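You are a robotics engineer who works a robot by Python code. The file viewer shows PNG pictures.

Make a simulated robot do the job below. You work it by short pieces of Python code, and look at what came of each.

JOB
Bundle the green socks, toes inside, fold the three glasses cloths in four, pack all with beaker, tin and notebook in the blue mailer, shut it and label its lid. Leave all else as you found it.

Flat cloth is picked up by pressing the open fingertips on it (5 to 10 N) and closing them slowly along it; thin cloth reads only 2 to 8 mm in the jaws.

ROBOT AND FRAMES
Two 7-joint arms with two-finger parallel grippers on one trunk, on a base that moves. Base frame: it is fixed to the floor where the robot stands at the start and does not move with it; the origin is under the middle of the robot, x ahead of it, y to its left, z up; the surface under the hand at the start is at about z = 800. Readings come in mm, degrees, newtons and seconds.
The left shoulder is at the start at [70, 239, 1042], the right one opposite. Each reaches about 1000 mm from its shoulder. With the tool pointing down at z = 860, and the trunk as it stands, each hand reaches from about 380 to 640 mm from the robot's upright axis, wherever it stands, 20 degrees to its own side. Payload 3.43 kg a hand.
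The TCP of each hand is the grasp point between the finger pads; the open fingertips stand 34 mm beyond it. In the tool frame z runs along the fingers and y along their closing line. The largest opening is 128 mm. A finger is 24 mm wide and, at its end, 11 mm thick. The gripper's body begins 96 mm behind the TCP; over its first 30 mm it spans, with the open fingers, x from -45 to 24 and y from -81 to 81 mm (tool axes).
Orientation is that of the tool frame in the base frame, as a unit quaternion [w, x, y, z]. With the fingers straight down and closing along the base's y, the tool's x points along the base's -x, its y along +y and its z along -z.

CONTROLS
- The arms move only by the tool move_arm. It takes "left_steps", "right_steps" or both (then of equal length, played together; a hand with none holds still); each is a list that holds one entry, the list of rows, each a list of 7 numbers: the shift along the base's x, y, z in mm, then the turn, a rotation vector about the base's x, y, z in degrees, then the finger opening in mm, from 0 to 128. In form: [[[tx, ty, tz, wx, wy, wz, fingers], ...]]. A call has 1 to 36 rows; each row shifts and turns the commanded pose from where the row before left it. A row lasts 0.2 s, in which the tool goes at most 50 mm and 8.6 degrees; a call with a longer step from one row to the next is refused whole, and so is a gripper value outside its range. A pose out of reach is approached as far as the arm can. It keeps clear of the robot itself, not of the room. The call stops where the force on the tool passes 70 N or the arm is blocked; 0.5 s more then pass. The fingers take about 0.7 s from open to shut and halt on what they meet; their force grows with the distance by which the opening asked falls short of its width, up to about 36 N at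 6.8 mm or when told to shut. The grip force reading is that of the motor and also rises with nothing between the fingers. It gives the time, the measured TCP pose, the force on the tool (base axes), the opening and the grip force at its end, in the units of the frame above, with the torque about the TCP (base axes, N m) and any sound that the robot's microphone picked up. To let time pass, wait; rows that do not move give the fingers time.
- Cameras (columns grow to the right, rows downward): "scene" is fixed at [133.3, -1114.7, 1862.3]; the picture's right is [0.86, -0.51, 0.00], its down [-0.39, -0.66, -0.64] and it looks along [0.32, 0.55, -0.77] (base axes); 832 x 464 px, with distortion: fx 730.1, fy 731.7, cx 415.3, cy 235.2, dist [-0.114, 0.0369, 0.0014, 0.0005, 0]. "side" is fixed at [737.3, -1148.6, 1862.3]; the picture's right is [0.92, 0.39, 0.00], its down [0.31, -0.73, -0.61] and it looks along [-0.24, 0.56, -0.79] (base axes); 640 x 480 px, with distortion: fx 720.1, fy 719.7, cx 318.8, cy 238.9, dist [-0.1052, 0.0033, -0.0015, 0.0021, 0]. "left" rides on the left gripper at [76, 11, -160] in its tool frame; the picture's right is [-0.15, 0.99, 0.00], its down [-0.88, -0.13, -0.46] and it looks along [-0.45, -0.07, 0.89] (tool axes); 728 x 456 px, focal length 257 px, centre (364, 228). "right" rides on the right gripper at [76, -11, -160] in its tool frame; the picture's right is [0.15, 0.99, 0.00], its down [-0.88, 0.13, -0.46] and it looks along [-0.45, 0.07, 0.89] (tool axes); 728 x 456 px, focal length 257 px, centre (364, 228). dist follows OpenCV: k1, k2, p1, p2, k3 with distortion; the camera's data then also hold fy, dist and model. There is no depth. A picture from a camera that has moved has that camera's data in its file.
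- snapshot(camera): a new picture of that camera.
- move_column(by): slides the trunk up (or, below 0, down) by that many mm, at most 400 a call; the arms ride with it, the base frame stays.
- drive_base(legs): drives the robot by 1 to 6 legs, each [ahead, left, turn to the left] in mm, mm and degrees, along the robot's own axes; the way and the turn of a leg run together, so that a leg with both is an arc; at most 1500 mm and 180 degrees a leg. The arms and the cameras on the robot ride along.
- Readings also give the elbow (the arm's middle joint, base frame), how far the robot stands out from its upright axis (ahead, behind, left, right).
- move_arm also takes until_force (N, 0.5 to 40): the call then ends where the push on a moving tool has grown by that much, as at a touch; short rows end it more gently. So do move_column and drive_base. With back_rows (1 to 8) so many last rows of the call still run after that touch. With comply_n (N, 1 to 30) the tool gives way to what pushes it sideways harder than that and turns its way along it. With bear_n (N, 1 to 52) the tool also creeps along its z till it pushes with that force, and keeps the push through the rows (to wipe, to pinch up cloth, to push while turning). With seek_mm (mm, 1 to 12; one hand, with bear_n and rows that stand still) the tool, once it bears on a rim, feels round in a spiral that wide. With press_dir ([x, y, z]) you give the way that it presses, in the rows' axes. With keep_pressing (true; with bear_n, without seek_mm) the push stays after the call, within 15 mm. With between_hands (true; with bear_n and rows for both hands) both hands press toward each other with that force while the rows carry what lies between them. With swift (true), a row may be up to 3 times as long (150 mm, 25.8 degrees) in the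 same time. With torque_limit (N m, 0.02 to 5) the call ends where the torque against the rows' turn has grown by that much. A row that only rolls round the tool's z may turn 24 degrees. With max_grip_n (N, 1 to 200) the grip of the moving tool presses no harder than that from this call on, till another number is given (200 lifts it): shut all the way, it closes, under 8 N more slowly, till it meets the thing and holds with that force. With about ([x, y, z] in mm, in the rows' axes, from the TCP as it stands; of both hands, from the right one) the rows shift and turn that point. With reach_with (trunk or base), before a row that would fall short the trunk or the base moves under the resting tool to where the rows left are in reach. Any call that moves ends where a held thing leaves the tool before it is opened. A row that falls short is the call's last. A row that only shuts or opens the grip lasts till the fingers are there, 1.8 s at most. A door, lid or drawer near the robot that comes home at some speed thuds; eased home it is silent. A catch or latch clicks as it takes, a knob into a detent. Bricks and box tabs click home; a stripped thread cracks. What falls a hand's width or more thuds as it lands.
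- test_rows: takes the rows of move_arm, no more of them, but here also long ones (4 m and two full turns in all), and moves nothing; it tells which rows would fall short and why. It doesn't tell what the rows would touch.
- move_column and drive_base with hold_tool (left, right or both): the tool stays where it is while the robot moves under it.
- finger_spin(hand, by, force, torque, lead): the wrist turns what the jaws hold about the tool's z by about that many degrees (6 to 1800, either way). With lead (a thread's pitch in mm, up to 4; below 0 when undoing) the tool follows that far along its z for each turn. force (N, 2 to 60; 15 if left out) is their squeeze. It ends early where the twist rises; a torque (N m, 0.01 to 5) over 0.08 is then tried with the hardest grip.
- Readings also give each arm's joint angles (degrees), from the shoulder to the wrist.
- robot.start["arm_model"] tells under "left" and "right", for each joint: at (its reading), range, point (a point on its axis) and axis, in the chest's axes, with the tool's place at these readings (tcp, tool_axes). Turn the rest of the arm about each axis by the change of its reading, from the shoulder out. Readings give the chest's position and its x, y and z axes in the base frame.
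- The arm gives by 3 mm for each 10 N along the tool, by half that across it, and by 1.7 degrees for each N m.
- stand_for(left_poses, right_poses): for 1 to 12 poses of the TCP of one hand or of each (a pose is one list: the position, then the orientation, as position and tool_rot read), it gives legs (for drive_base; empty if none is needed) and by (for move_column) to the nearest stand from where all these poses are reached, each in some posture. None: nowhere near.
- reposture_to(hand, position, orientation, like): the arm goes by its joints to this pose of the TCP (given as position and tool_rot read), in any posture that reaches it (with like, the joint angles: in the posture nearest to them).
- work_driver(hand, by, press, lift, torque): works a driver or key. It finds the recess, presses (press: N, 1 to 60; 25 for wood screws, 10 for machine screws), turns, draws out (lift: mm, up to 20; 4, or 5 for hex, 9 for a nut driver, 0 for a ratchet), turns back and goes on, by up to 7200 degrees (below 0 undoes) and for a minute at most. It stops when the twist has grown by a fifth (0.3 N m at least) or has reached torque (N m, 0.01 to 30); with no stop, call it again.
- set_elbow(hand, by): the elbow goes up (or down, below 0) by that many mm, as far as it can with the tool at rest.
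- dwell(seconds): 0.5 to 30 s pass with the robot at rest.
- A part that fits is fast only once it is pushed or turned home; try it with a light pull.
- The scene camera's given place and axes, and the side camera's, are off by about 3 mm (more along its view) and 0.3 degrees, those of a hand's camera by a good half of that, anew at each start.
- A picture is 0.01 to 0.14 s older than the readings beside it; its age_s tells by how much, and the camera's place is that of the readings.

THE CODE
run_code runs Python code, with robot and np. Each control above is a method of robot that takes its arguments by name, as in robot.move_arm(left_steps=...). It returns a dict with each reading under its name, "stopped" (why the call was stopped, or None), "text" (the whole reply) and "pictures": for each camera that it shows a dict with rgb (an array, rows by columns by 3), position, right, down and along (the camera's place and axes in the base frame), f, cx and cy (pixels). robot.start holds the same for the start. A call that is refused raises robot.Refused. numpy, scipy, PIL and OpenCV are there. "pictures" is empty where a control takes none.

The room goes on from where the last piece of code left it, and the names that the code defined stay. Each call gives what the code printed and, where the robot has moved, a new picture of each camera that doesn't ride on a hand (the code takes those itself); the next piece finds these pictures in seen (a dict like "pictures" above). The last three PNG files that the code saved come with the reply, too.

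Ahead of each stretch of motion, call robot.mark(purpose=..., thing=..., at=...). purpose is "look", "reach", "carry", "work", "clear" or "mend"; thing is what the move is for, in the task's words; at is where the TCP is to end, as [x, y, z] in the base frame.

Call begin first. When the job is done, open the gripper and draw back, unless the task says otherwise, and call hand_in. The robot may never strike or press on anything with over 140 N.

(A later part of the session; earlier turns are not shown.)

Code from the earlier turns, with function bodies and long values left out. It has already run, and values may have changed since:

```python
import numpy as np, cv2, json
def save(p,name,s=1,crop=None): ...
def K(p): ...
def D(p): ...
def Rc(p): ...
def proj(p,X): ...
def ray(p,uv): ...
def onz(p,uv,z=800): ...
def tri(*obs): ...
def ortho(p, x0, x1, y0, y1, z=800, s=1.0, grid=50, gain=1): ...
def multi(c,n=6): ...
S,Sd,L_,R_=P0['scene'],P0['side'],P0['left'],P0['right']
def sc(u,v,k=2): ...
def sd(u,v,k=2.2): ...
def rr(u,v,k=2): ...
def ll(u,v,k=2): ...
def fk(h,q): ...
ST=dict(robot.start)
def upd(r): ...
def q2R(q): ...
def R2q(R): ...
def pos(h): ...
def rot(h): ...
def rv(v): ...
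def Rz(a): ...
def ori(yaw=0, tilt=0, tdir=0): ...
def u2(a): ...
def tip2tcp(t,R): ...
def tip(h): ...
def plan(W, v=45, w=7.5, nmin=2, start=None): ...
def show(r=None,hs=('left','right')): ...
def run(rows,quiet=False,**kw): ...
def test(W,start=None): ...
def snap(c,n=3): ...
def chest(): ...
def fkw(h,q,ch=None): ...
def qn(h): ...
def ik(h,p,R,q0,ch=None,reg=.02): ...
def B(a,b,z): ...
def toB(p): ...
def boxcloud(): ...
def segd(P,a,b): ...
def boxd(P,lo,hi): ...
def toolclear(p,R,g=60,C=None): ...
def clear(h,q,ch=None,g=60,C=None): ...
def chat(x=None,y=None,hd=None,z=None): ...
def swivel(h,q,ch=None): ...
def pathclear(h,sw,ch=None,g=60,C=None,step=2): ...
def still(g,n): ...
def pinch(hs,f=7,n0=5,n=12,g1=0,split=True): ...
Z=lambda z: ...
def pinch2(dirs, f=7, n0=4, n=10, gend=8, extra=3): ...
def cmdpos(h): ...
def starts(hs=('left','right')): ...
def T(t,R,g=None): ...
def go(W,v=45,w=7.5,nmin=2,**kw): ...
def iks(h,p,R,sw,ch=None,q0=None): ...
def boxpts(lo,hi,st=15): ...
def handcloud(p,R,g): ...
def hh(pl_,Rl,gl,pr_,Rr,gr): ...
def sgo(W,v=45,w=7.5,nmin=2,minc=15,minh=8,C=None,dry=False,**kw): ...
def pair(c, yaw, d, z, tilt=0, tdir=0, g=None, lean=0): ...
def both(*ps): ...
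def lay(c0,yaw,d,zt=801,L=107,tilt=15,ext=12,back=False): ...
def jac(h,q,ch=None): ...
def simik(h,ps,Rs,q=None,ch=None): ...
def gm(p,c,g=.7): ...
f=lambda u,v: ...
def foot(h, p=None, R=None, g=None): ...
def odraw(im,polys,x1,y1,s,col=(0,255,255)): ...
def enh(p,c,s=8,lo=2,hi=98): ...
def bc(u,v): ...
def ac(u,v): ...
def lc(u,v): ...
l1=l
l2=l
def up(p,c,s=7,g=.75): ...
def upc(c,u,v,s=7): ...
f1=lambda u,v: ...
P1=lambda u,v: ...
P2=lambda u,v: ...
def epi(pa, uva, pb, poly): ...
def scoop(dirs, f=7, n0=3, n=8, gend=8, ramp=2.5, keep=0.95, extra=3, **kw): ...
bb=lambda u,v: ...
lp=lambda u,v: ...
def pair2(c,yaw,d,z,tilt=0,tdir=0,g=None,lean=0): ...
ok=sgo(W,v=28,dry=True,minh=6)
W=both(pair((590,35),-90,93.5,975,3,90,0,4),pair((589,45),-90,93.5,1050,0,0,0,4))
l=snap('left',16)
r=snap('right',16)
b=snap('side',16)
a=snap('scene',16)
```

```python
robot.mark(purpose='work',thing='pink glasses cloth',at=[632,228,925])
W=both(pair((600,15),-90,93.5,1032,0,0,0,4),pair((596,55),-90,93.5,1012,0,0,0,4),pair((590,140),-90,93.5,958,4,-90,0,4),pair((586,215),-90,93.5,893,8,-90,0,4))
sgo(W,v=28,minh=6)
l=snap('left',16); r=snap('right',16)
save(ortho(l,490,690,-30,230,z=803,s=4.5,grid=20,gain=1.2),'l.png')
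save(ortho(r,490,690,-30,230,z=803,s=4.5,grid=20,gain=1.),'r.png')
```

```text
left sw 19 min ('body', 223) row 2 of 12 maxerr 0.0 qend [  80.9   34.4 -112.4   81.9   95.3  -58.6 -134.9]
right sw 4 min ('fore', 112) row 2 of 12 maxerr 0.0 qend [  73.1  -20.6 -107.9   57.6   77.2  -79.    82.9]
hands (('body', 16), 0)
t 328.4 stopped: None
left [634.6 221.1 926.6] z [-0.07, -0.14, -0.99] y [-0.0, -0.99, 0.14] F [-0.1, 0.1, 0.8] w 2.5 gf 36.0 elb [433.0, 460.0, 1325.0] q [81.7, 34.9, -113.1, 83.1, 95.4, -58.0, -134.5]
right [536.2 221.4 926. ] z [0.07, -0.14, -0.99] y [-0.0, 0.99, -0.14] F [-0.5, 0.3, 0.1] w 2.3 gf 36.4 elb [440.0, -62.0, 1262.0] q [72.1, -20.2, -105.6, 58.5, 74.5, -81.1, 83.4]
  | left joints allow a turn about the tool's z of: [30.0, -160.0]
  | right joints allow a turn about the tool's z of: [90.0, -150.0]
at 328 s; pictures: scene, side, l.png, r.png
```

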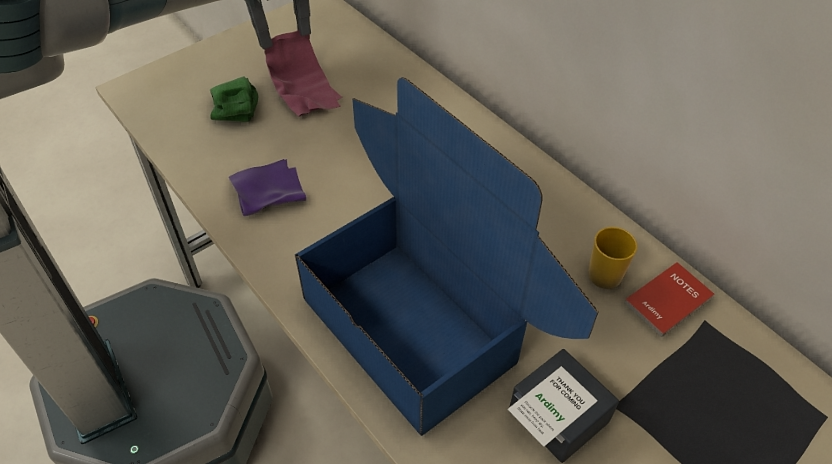

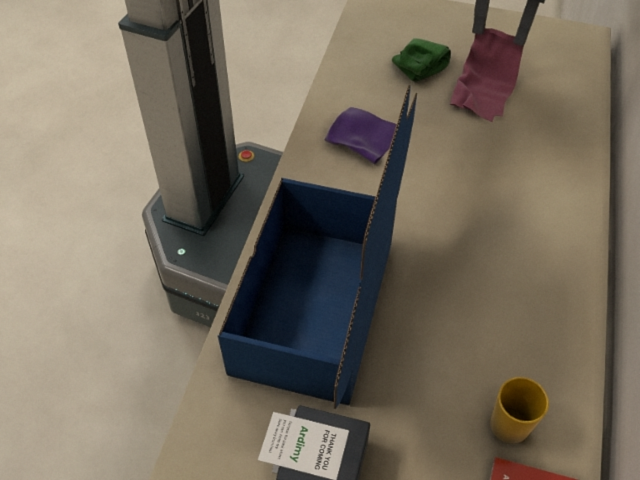

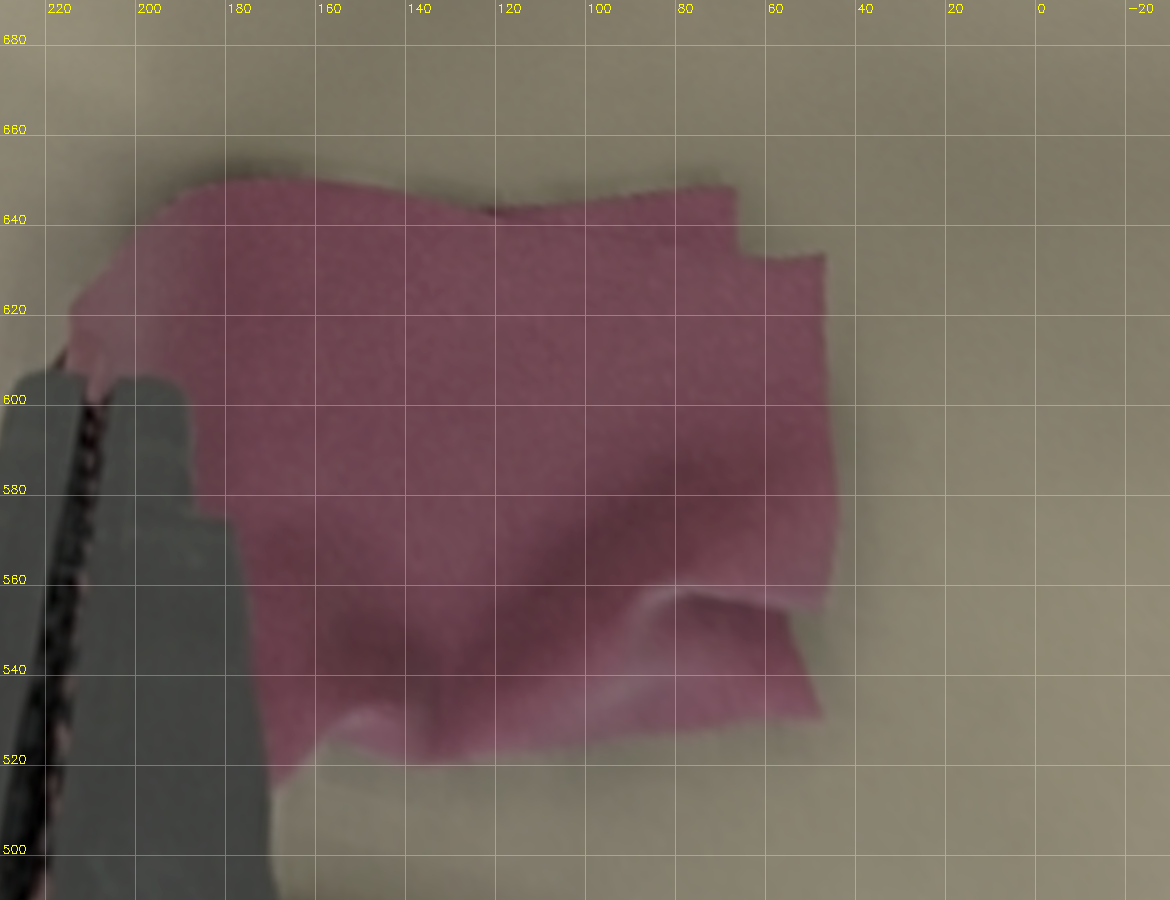

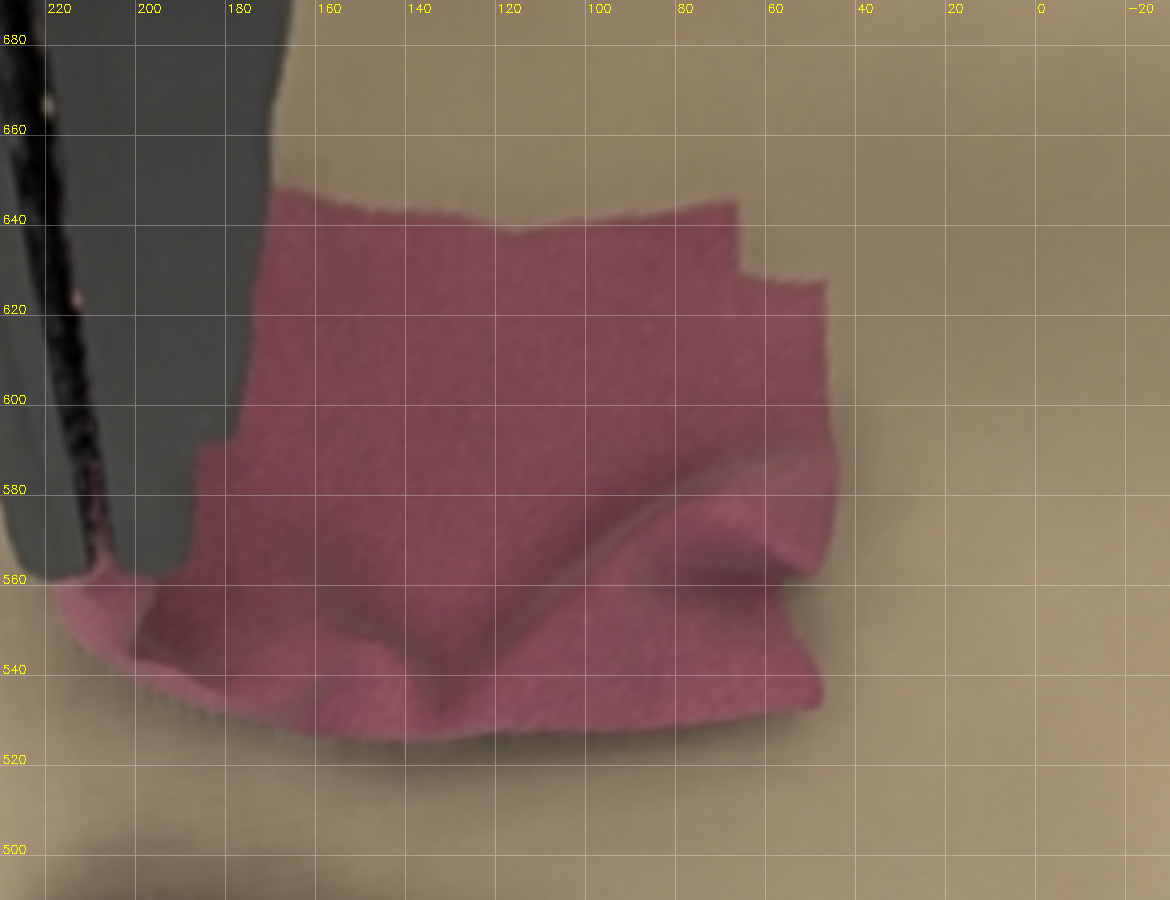

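```python
robot.mark(purpose='work',thing='pink glasses cloth',at=[635,64,842])
W=both(pair((587,165),-90,92,897,0,0,0,4.5),pair((588,112),-89,91,862,8,90,0,5),pair((588,74),-88,90,812,16,90,0,5))
sgo(W,v=24,minh=6);print(clear('right',qn('right')),swivel('right',qn('right')))
l=snap('left',16); r=snap('right',16)
save(ortho(l,490,690,-10,210,z=803,s=4.5,grid=20,gain=1.2),'l.png')
save(ortho(r,490,690,-10,210,z=803,s=4.5,grid=20,gain=1.),'r.png')
```

```text
left sw 19 min ('body', 210) row 10 of 10 maxerr 0.0 qend [  73.2    1.5 -117.9   55.7   86.8  -73.7 -117.4]
right sw 1 min ('fore', 27) row 10 of 10 maxerr 0.0 qend [  64.7   13.7 -105.5   88.4   60.6  -52.6   83.4]
hands (('body', 16), 0)
t 331.6 stopped: None
left [635.7  64.3 845.3] z [-0.09, 0.27, -0.96] y [0.04, -0.96, -0.27] F [-0.7, 0.0, -0.5] w 2.5 gf 35.8 elb [480.0, 224.1, 1264.0] q [74.9, 1.6, -121.1, 57.7, 89.4, -71.5, -115.8]
right [540.   61.  844.8] z [0.09, 0.28, -0.96] y [-0.03, 0.96, 0.28] F [0.7, 0.4, -0.5] w 2.3 gf 35.9 elb [451.0, -309.0, 1206.0] q [65.3, 13.5, -106.2, 88.9, 60.4, -52.6, 84.5]
  | left joints allow a turn about the tool's z of: [50.0, -170.0]
  | right joints allow a turn about the tool's z of: [140.0, -150.0]
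('fore', 29) 1.5028181339266231
at 332 s; pictures: scene, side, l.png, r.png
```

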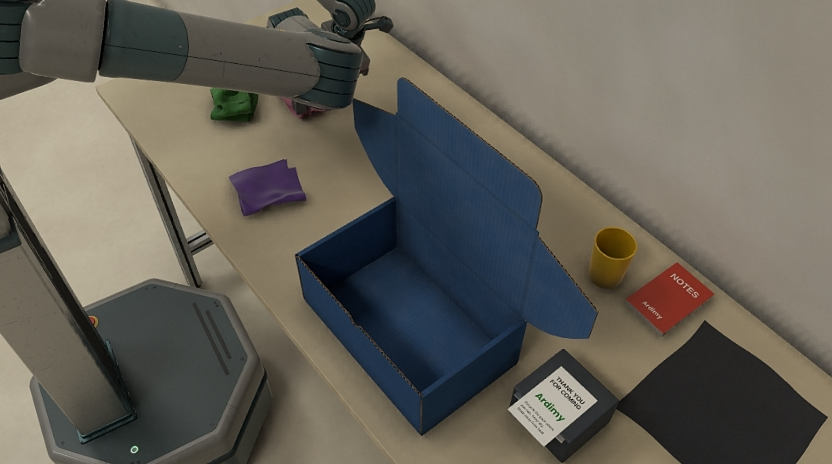

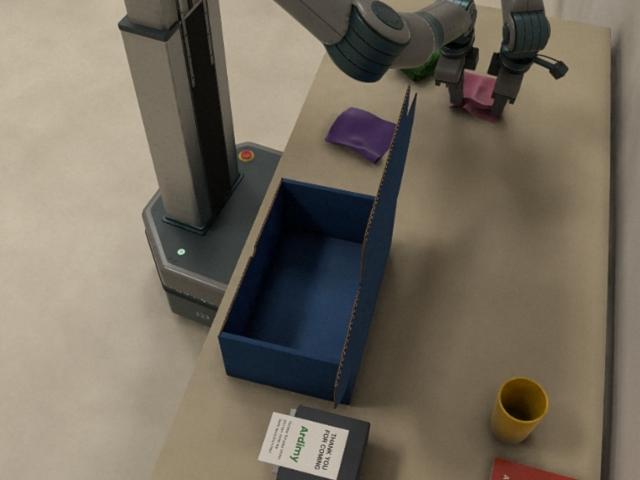

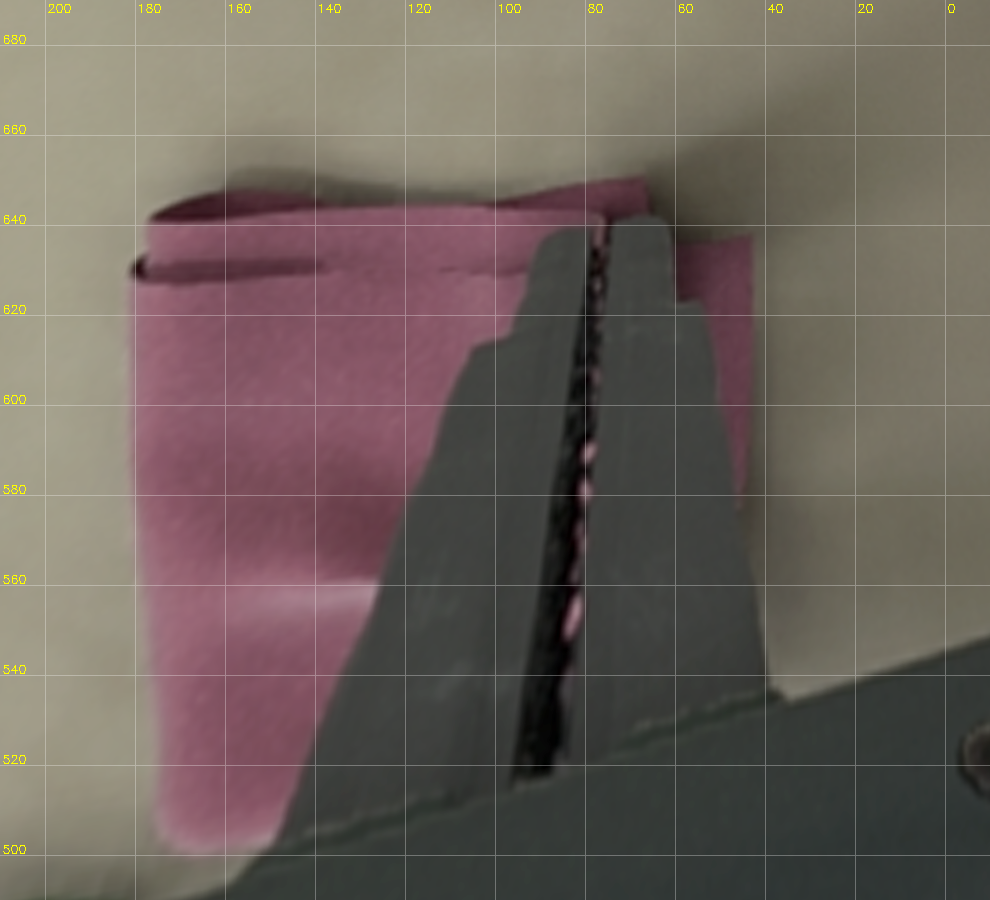

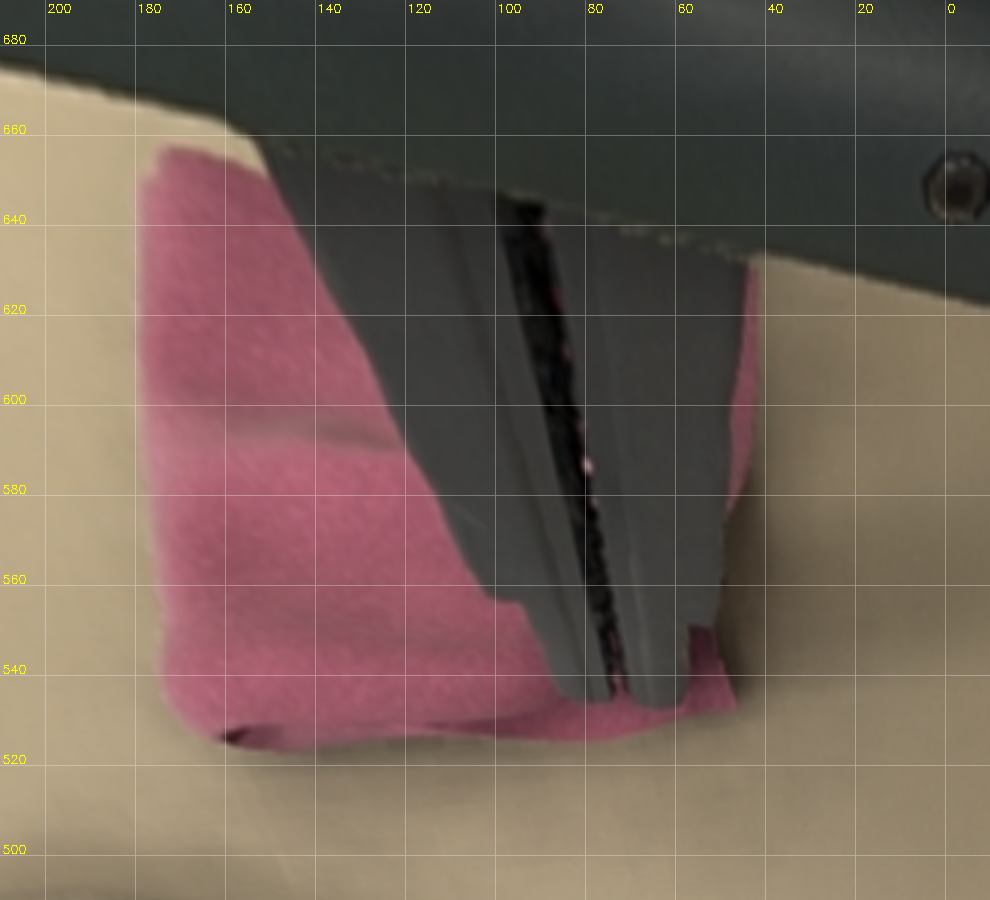

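```python
robot.mark(purpose='clear',thing='pink glasses cloth',at=[640,50,900])
st=[[0,-5,-2,0,0,0,0.],[0,-5,0,0,0,0,12.],[0,-6,1,0,0,0,22.],[0,-4,4,0,0,0,28.]]
run({'left':st,'right':st},quiet=True)
W=both(pair((588,54),-88,96,835,10,90,30,5),pair((588,70),-88,130,880,4,90,36,5))
sgo(W,v=30,minh=6)
l=snap('left',16); r=snap('right',16); b=snap('side',16)
save(ortho(l,490,690,-10,210,z=803,s=4.5,grid=20,gain=1.2),'l.png')
save(ortho(r,490,690,-10,210,z=803,s=4.5,grid=20,gain=1.),'r.png')
save(gm(b,(430,50,530,140),.7),'b.png',9)
```

```text
left sw 23 min ('body', 190) row 0 of 4 maxerr 0.0 qend [  82.3    9.5 -118.9   66.8   97.3  -65.3 -121.1]
right sw 2 min ('fore', 23) row 0 of 4 maxerr 0.0 qend [  72.2    8.8 -105.7   95.1   64.6  -70.    91.4]
hands (('body', 16), 0)
t 334.2 stopped: None
left [656.5  70.5 914.2] z [-0.08, 0.07, -0.99] y [0.03, -1.0, -0.07] F [-0.1, -0.4, 0.6] w 35.1 gf 0.2 elb [489.0, 290.0, 1313.0] q [81.4, 10.7, -116.1, 68.2, 94.1, -66.9, -119.9]
right [519.9  66.1 914.3] z [0.09, 0.07, -0.99] y [-0.03, 1.0, 0.06] F [1.1, -0.2, -1.0] w 34.9 gf 0.1 elb [478.0, -269.0, 1262.0] q [73.7, 8.2, -107.4, 95.6, 65.4, -69.2, 92.9]
  | left joints allow a turn about the tool's z of: [50.0, -300.0]
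  | right joints allow a turn about the tool's z of: [130.0, -270.0]
at 334 s; pictures: scene, side, l.png, r.png, b.png
```

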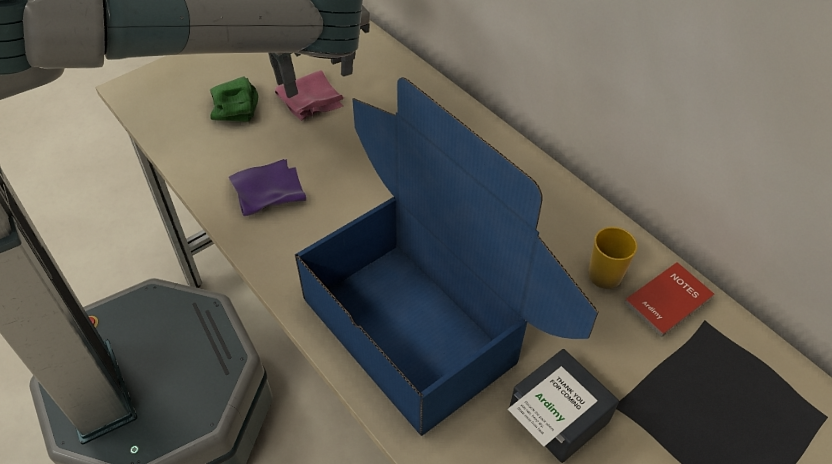

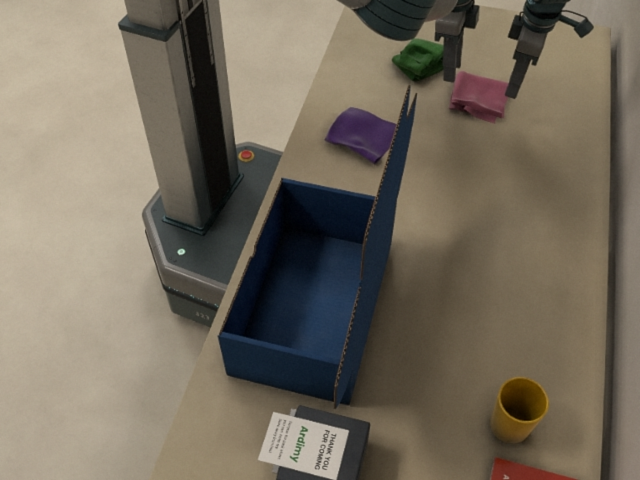

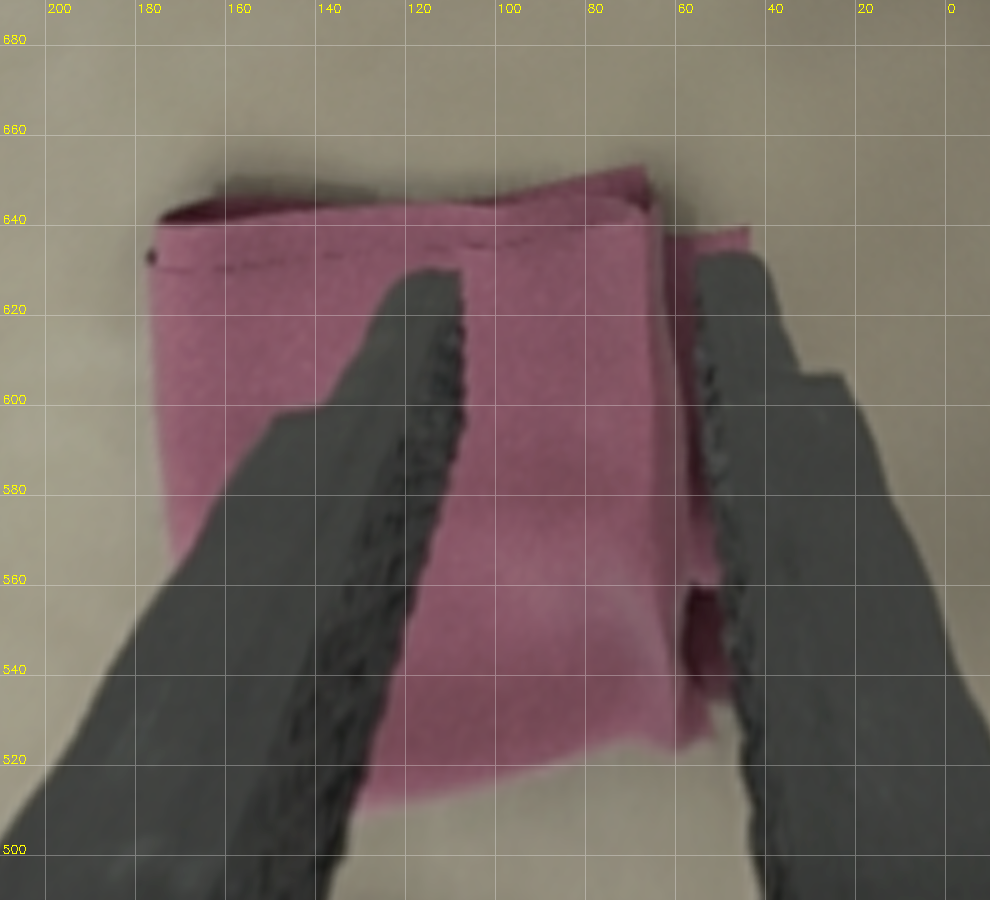

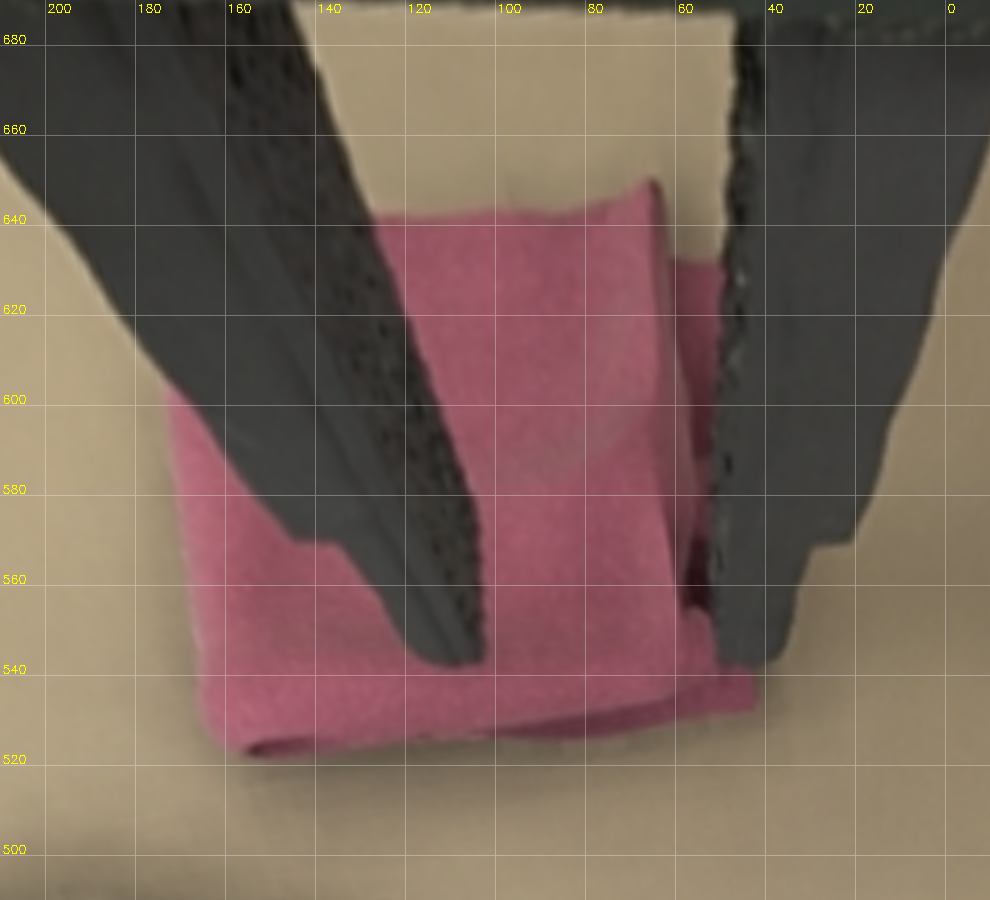

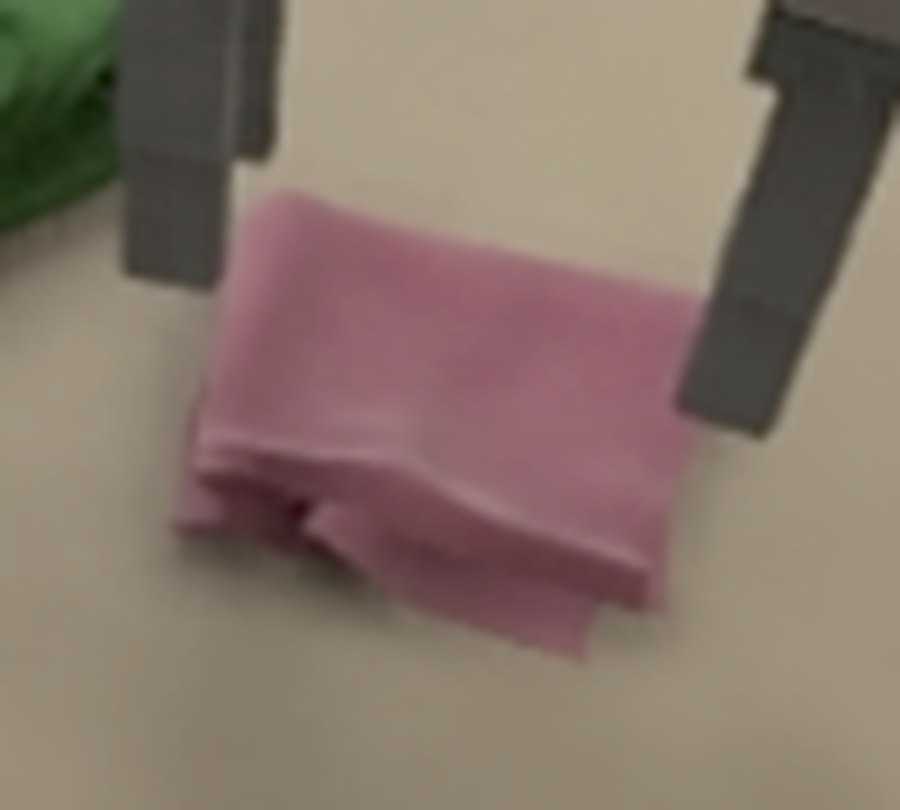

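```python
save(up(l1,(200,215,460,300),5),'a.png')
save(up(l2,(180,180,420,290),5),'b.png')
save(R_,'r.png',2)
print(R_['position'],ST['stands out'],ST['robot x, y, heading'])
```

```text
[ 318.4 -468.4 1156.9] [770.0, 300.0, 380.0, 340.0] [-3.1, -0.3, 0.1]
at 334 s; pictures: a.png, b.png, r.png
```

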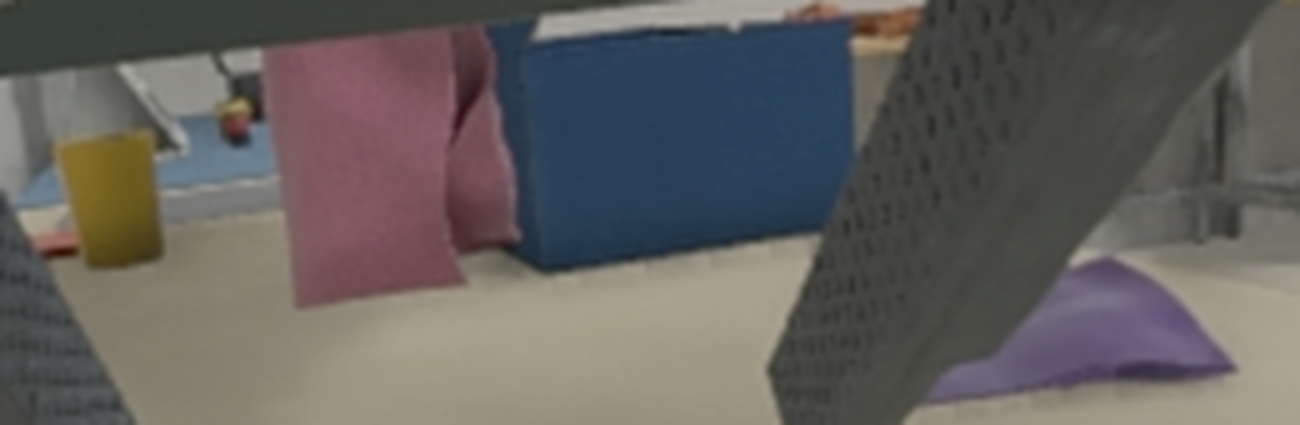

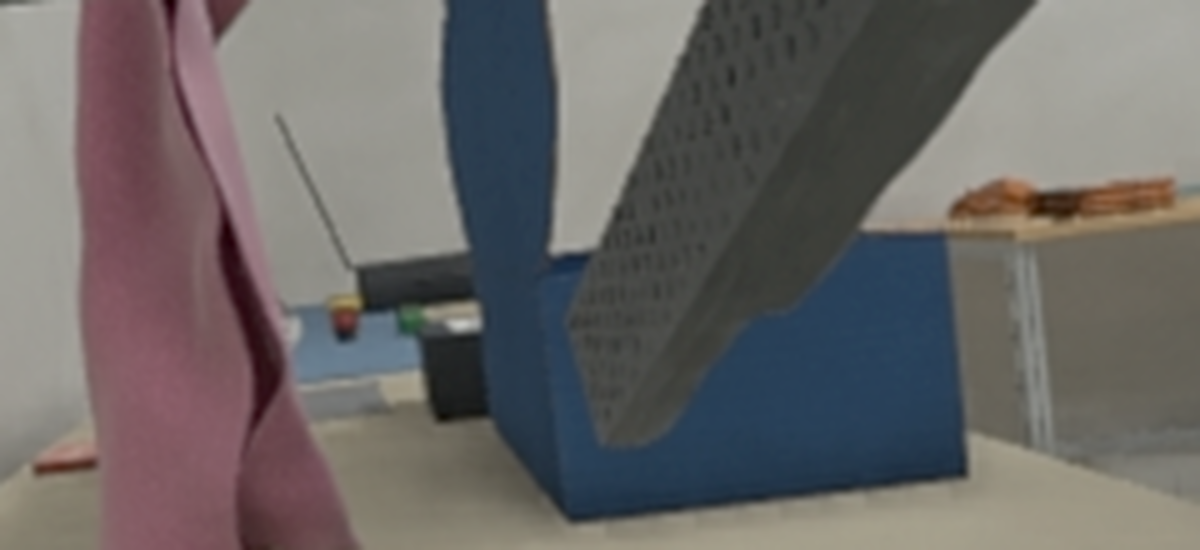

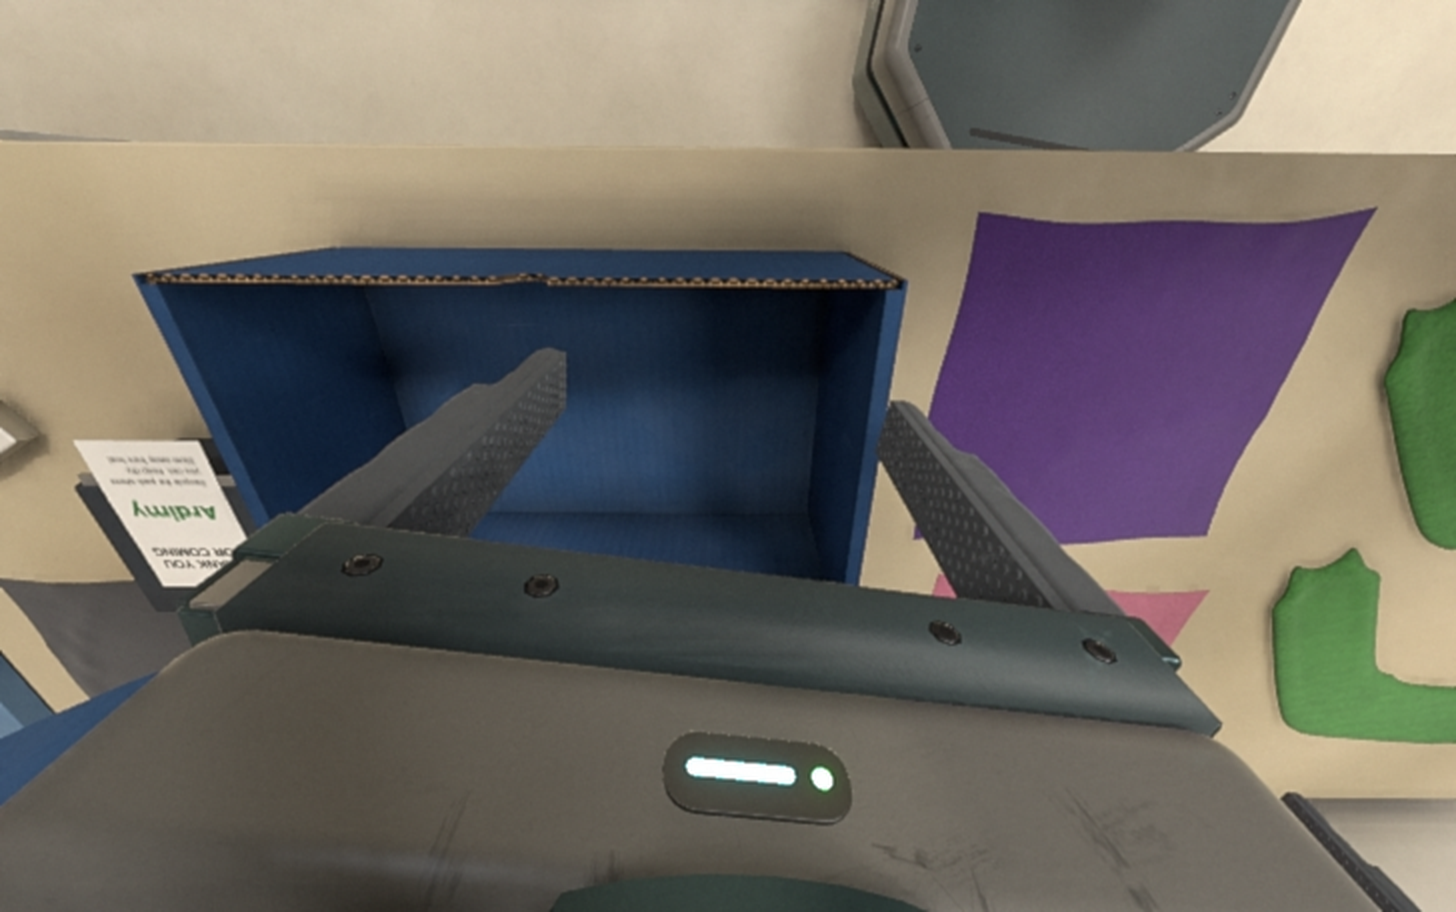

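```python
import inspect
ps=snap('scene'); pd=snap('side')
save(ps['rgb'],'a.png',2); save(pd['rgb'],'b.png',2)
```

```text
at 334 s; pictures: a.png, b.png
```

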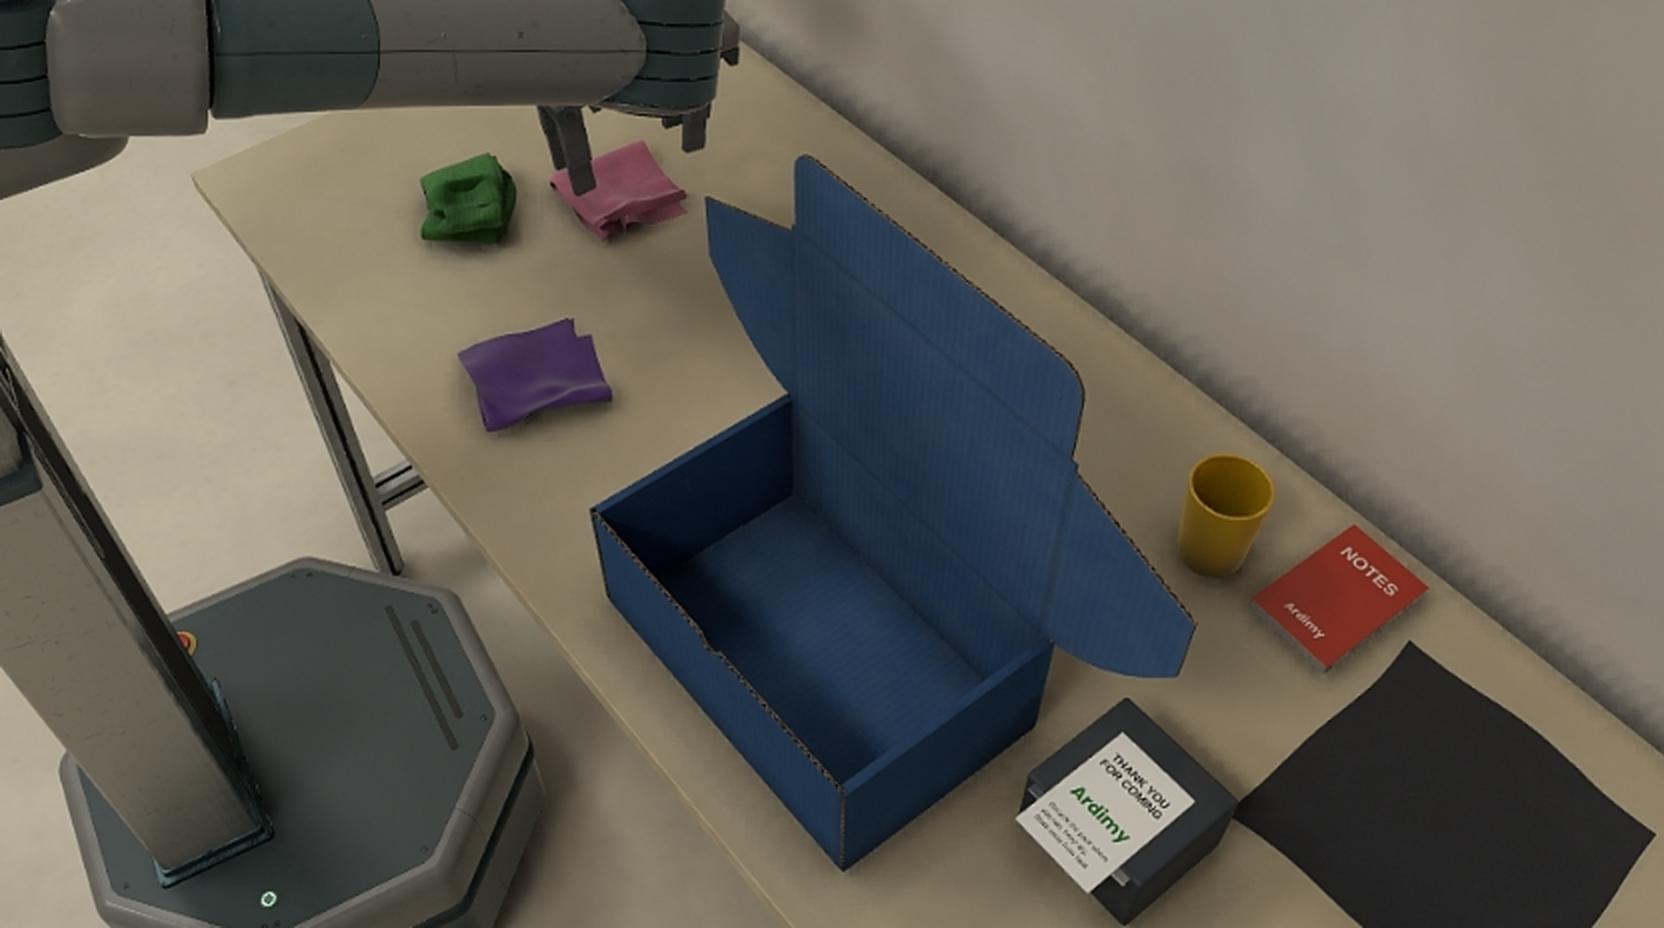

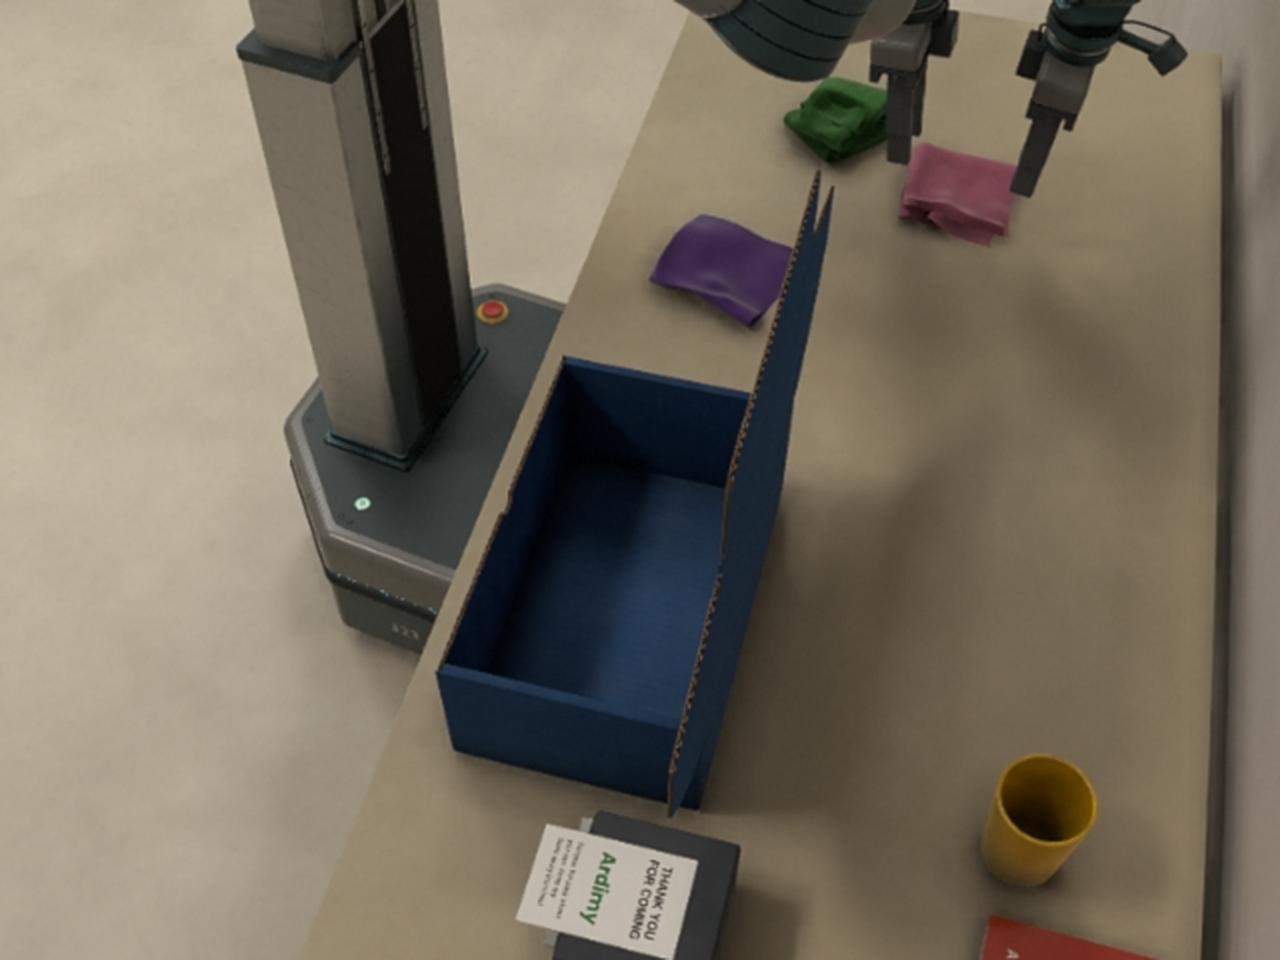

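```python
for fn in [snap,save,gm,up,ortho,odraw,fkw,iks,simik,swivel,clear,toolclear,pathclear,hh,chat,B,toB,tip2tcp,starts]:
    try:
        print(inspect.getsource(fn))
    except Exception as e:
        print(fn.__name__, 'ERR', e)
print({k:v for k,v in ST.items()})
save(R_['rgb'],'a.png',2); save(L_['rgb'],'b.png',2)
```

```text
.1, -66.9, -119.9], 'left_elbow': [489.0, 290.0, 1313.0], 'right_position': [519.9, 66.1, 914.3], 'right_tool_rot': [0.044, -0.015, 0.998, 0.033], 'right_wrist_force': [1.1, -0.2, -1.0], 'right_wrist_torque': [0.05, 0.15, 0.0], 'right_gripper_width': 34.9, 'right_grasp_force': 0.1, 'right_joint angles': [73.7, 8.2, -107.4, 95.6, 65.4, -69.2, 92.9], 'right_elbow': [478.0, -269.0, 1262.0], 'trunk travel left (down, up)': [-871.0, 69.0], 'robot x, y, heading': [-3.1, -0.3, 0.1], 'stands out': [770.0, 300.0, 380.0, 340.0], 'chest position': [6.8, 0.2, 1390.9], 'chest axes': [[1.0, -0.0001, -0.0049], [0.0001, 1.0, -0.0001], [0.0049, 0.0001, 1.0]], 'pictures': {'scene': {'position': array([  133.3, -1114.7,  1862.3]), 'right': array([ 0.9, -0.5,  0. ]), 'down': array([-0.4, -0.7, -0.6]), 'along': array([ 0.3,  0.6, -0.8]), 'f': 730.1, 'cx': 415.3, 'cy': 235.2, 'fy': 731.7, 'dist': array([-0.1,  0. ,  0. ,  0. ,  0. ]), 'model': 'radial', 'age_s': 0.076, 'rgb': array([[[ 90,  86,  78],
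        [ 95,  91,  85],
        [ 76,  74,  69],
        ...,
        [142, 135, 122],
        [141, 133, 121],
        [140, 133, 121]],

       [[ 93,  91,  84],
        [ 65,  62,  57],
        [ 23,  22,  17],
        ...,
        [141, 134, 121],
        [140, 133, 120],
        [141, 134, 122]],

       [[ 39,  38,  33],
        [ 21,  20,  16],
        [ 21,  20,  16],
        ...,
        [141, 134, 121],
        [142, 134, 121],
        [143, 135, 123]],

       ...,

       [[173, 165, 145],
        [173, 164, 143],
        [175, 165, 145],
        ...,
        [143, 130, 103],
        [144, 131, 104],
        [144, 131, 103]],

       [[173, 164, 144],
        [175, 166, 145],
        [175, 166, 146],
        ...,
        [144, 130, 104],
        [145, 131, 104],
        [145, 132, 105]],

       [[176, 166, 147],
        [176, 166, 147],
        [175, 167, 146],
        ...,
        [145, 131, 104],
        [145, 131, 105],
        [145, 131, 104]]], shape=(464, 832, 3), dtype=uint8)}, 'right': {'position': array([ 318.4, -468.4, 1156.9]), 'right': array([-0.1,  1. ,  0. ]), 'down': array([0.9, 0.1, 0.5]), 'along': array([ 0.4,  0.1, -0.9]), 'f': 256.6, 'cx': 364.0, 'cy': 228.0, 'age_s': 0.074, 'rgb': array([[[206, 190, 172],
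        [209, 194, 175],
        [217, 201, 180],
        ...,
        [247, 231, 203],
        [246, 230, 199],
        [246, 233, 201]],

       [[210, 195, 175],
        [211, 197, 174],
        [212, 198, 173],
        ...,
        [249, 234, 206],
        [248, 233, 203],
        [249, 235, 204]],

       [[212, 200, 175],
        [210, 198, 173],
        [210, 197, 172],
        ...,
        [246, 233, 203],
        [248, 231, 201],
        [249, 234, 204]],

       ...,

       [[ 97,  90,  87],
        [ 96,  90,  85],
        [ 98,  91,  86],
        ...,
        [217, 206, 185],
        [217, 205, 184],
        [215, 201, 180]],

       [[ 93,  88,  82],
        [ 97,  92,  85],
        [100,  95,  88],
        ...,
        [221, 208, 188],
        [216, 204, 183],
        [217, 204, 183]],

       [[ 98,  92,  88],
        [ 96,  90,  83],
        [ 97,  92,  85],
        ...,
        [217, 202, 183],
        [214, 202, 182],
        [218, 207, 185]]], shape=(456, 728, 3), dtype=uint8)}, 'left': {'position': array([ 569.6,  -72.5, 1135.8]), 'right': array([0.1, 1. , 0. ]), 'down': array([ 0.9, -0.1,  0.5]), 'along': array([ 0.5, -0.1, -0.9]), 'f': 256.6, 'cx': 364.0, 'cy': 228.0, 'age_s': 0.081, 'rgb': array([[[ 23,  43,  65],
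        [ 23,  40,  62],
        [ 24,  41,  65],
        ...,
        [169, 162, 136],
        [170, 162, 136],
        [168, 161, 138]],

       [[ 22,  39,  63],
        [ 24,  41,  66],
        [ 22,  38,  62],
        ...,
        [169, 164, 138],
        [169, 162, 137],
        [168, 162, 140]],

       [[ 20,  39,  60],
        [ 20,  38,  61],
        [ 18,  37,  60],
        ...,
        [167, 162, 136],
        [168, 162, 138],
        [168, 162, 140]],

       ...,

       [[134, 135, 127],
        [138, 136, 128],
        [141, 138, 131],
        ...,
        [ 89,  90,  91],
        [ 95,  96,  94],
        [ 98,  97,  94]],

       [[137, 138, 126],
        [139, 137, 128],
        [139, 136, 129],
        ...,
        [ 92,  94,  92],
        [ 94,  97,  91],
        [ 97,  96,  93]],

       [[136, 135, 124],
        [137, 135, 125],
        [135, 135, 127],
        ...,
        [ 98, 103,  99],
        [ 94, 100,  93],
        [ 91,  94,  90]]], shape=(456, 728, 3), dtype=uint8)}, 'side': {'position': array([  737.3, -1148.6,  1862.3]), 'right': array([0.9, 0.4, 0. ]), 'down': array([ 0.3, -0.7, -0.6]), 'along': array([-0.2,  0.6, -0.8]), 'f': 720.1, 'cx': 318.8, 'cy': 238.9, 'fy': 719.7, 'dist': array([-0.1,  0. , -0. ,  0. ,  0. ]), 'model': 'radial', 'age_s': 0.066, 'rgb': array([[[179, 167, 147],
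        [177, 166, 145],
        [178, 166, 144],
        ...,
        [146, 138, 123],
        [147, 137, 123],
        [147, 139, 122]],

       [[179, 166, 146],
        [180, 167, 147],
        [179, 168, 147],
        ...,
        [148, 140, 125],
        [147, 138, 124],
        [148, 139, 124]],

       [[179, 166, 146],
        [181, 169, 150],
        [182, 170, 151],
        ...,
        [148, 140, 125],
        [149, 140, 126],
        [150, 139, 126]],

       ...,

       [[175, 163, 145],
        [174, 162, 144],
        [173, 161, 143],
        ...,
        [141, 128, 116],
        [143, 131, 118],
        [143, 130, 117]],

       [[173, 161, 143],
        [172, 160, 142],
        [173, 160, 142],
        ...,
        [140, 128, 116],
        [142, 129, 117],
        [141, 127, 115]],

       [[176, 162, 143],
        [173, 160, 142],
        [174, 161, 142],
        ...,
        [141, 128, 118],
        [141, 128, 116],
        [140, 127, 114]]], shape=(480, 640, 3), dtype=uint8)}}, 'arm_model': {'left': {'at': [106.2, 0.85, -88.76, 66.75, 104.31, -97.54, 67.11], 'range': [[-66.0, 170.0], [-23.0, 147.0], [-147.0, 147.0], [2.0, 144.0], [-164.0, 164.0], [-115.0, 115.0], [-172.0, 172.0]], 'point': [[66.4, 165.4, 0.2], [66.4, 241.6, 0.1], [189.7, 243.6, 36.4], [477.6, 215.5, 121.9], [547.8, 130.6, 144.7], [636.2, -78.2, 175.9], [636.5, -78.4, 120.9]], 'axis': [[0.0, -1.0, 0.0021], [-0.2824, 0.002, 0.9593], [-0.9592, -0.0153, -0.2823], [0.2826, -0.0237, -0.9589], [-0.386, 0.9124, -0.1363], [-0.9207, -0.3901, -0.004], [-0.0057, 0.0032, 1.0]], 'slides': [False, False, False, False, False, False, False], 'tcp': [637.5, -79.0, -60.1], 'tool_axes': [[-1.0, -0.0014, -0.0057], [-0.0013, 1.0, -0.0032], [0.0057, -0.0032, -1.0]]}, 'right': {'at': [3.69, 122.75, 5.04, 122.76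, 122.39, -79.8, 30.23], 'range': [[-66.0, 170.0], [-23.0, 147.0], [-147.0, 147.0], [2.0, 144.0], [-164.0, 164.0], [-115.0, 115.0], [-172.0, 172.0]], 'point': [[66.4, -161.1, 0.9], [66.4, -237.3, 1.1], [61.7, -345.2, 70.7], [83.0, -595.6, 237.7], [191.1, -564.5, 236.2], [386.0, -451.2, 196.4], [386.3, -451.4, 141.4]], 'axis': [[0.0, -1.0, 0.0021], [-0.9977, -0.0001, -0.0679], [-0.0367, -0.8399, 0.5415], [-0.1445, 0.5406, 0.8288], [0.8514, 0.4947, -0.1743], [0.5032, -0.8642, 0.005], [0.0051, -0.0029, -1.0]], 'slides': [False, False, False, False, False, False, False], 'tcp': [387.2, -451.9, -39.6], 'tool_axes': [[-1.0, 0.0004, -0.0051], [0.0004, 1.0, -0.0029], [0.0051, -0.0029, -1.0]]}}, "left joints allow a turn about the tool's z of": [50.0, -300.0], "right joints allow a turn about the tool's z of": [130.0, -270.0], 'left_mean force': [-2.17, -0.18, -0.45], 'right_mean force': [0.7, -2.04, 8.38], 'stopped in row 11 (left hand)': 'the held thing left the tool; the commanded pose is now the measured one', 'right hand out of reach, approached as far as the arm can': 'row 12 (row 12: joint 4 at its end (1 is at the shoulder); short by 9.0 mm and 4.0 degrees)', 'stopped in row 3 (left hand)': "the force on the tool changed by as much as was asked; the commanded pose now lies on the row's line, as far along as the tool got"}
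at 334 s; pictures: a.png, b.png
```

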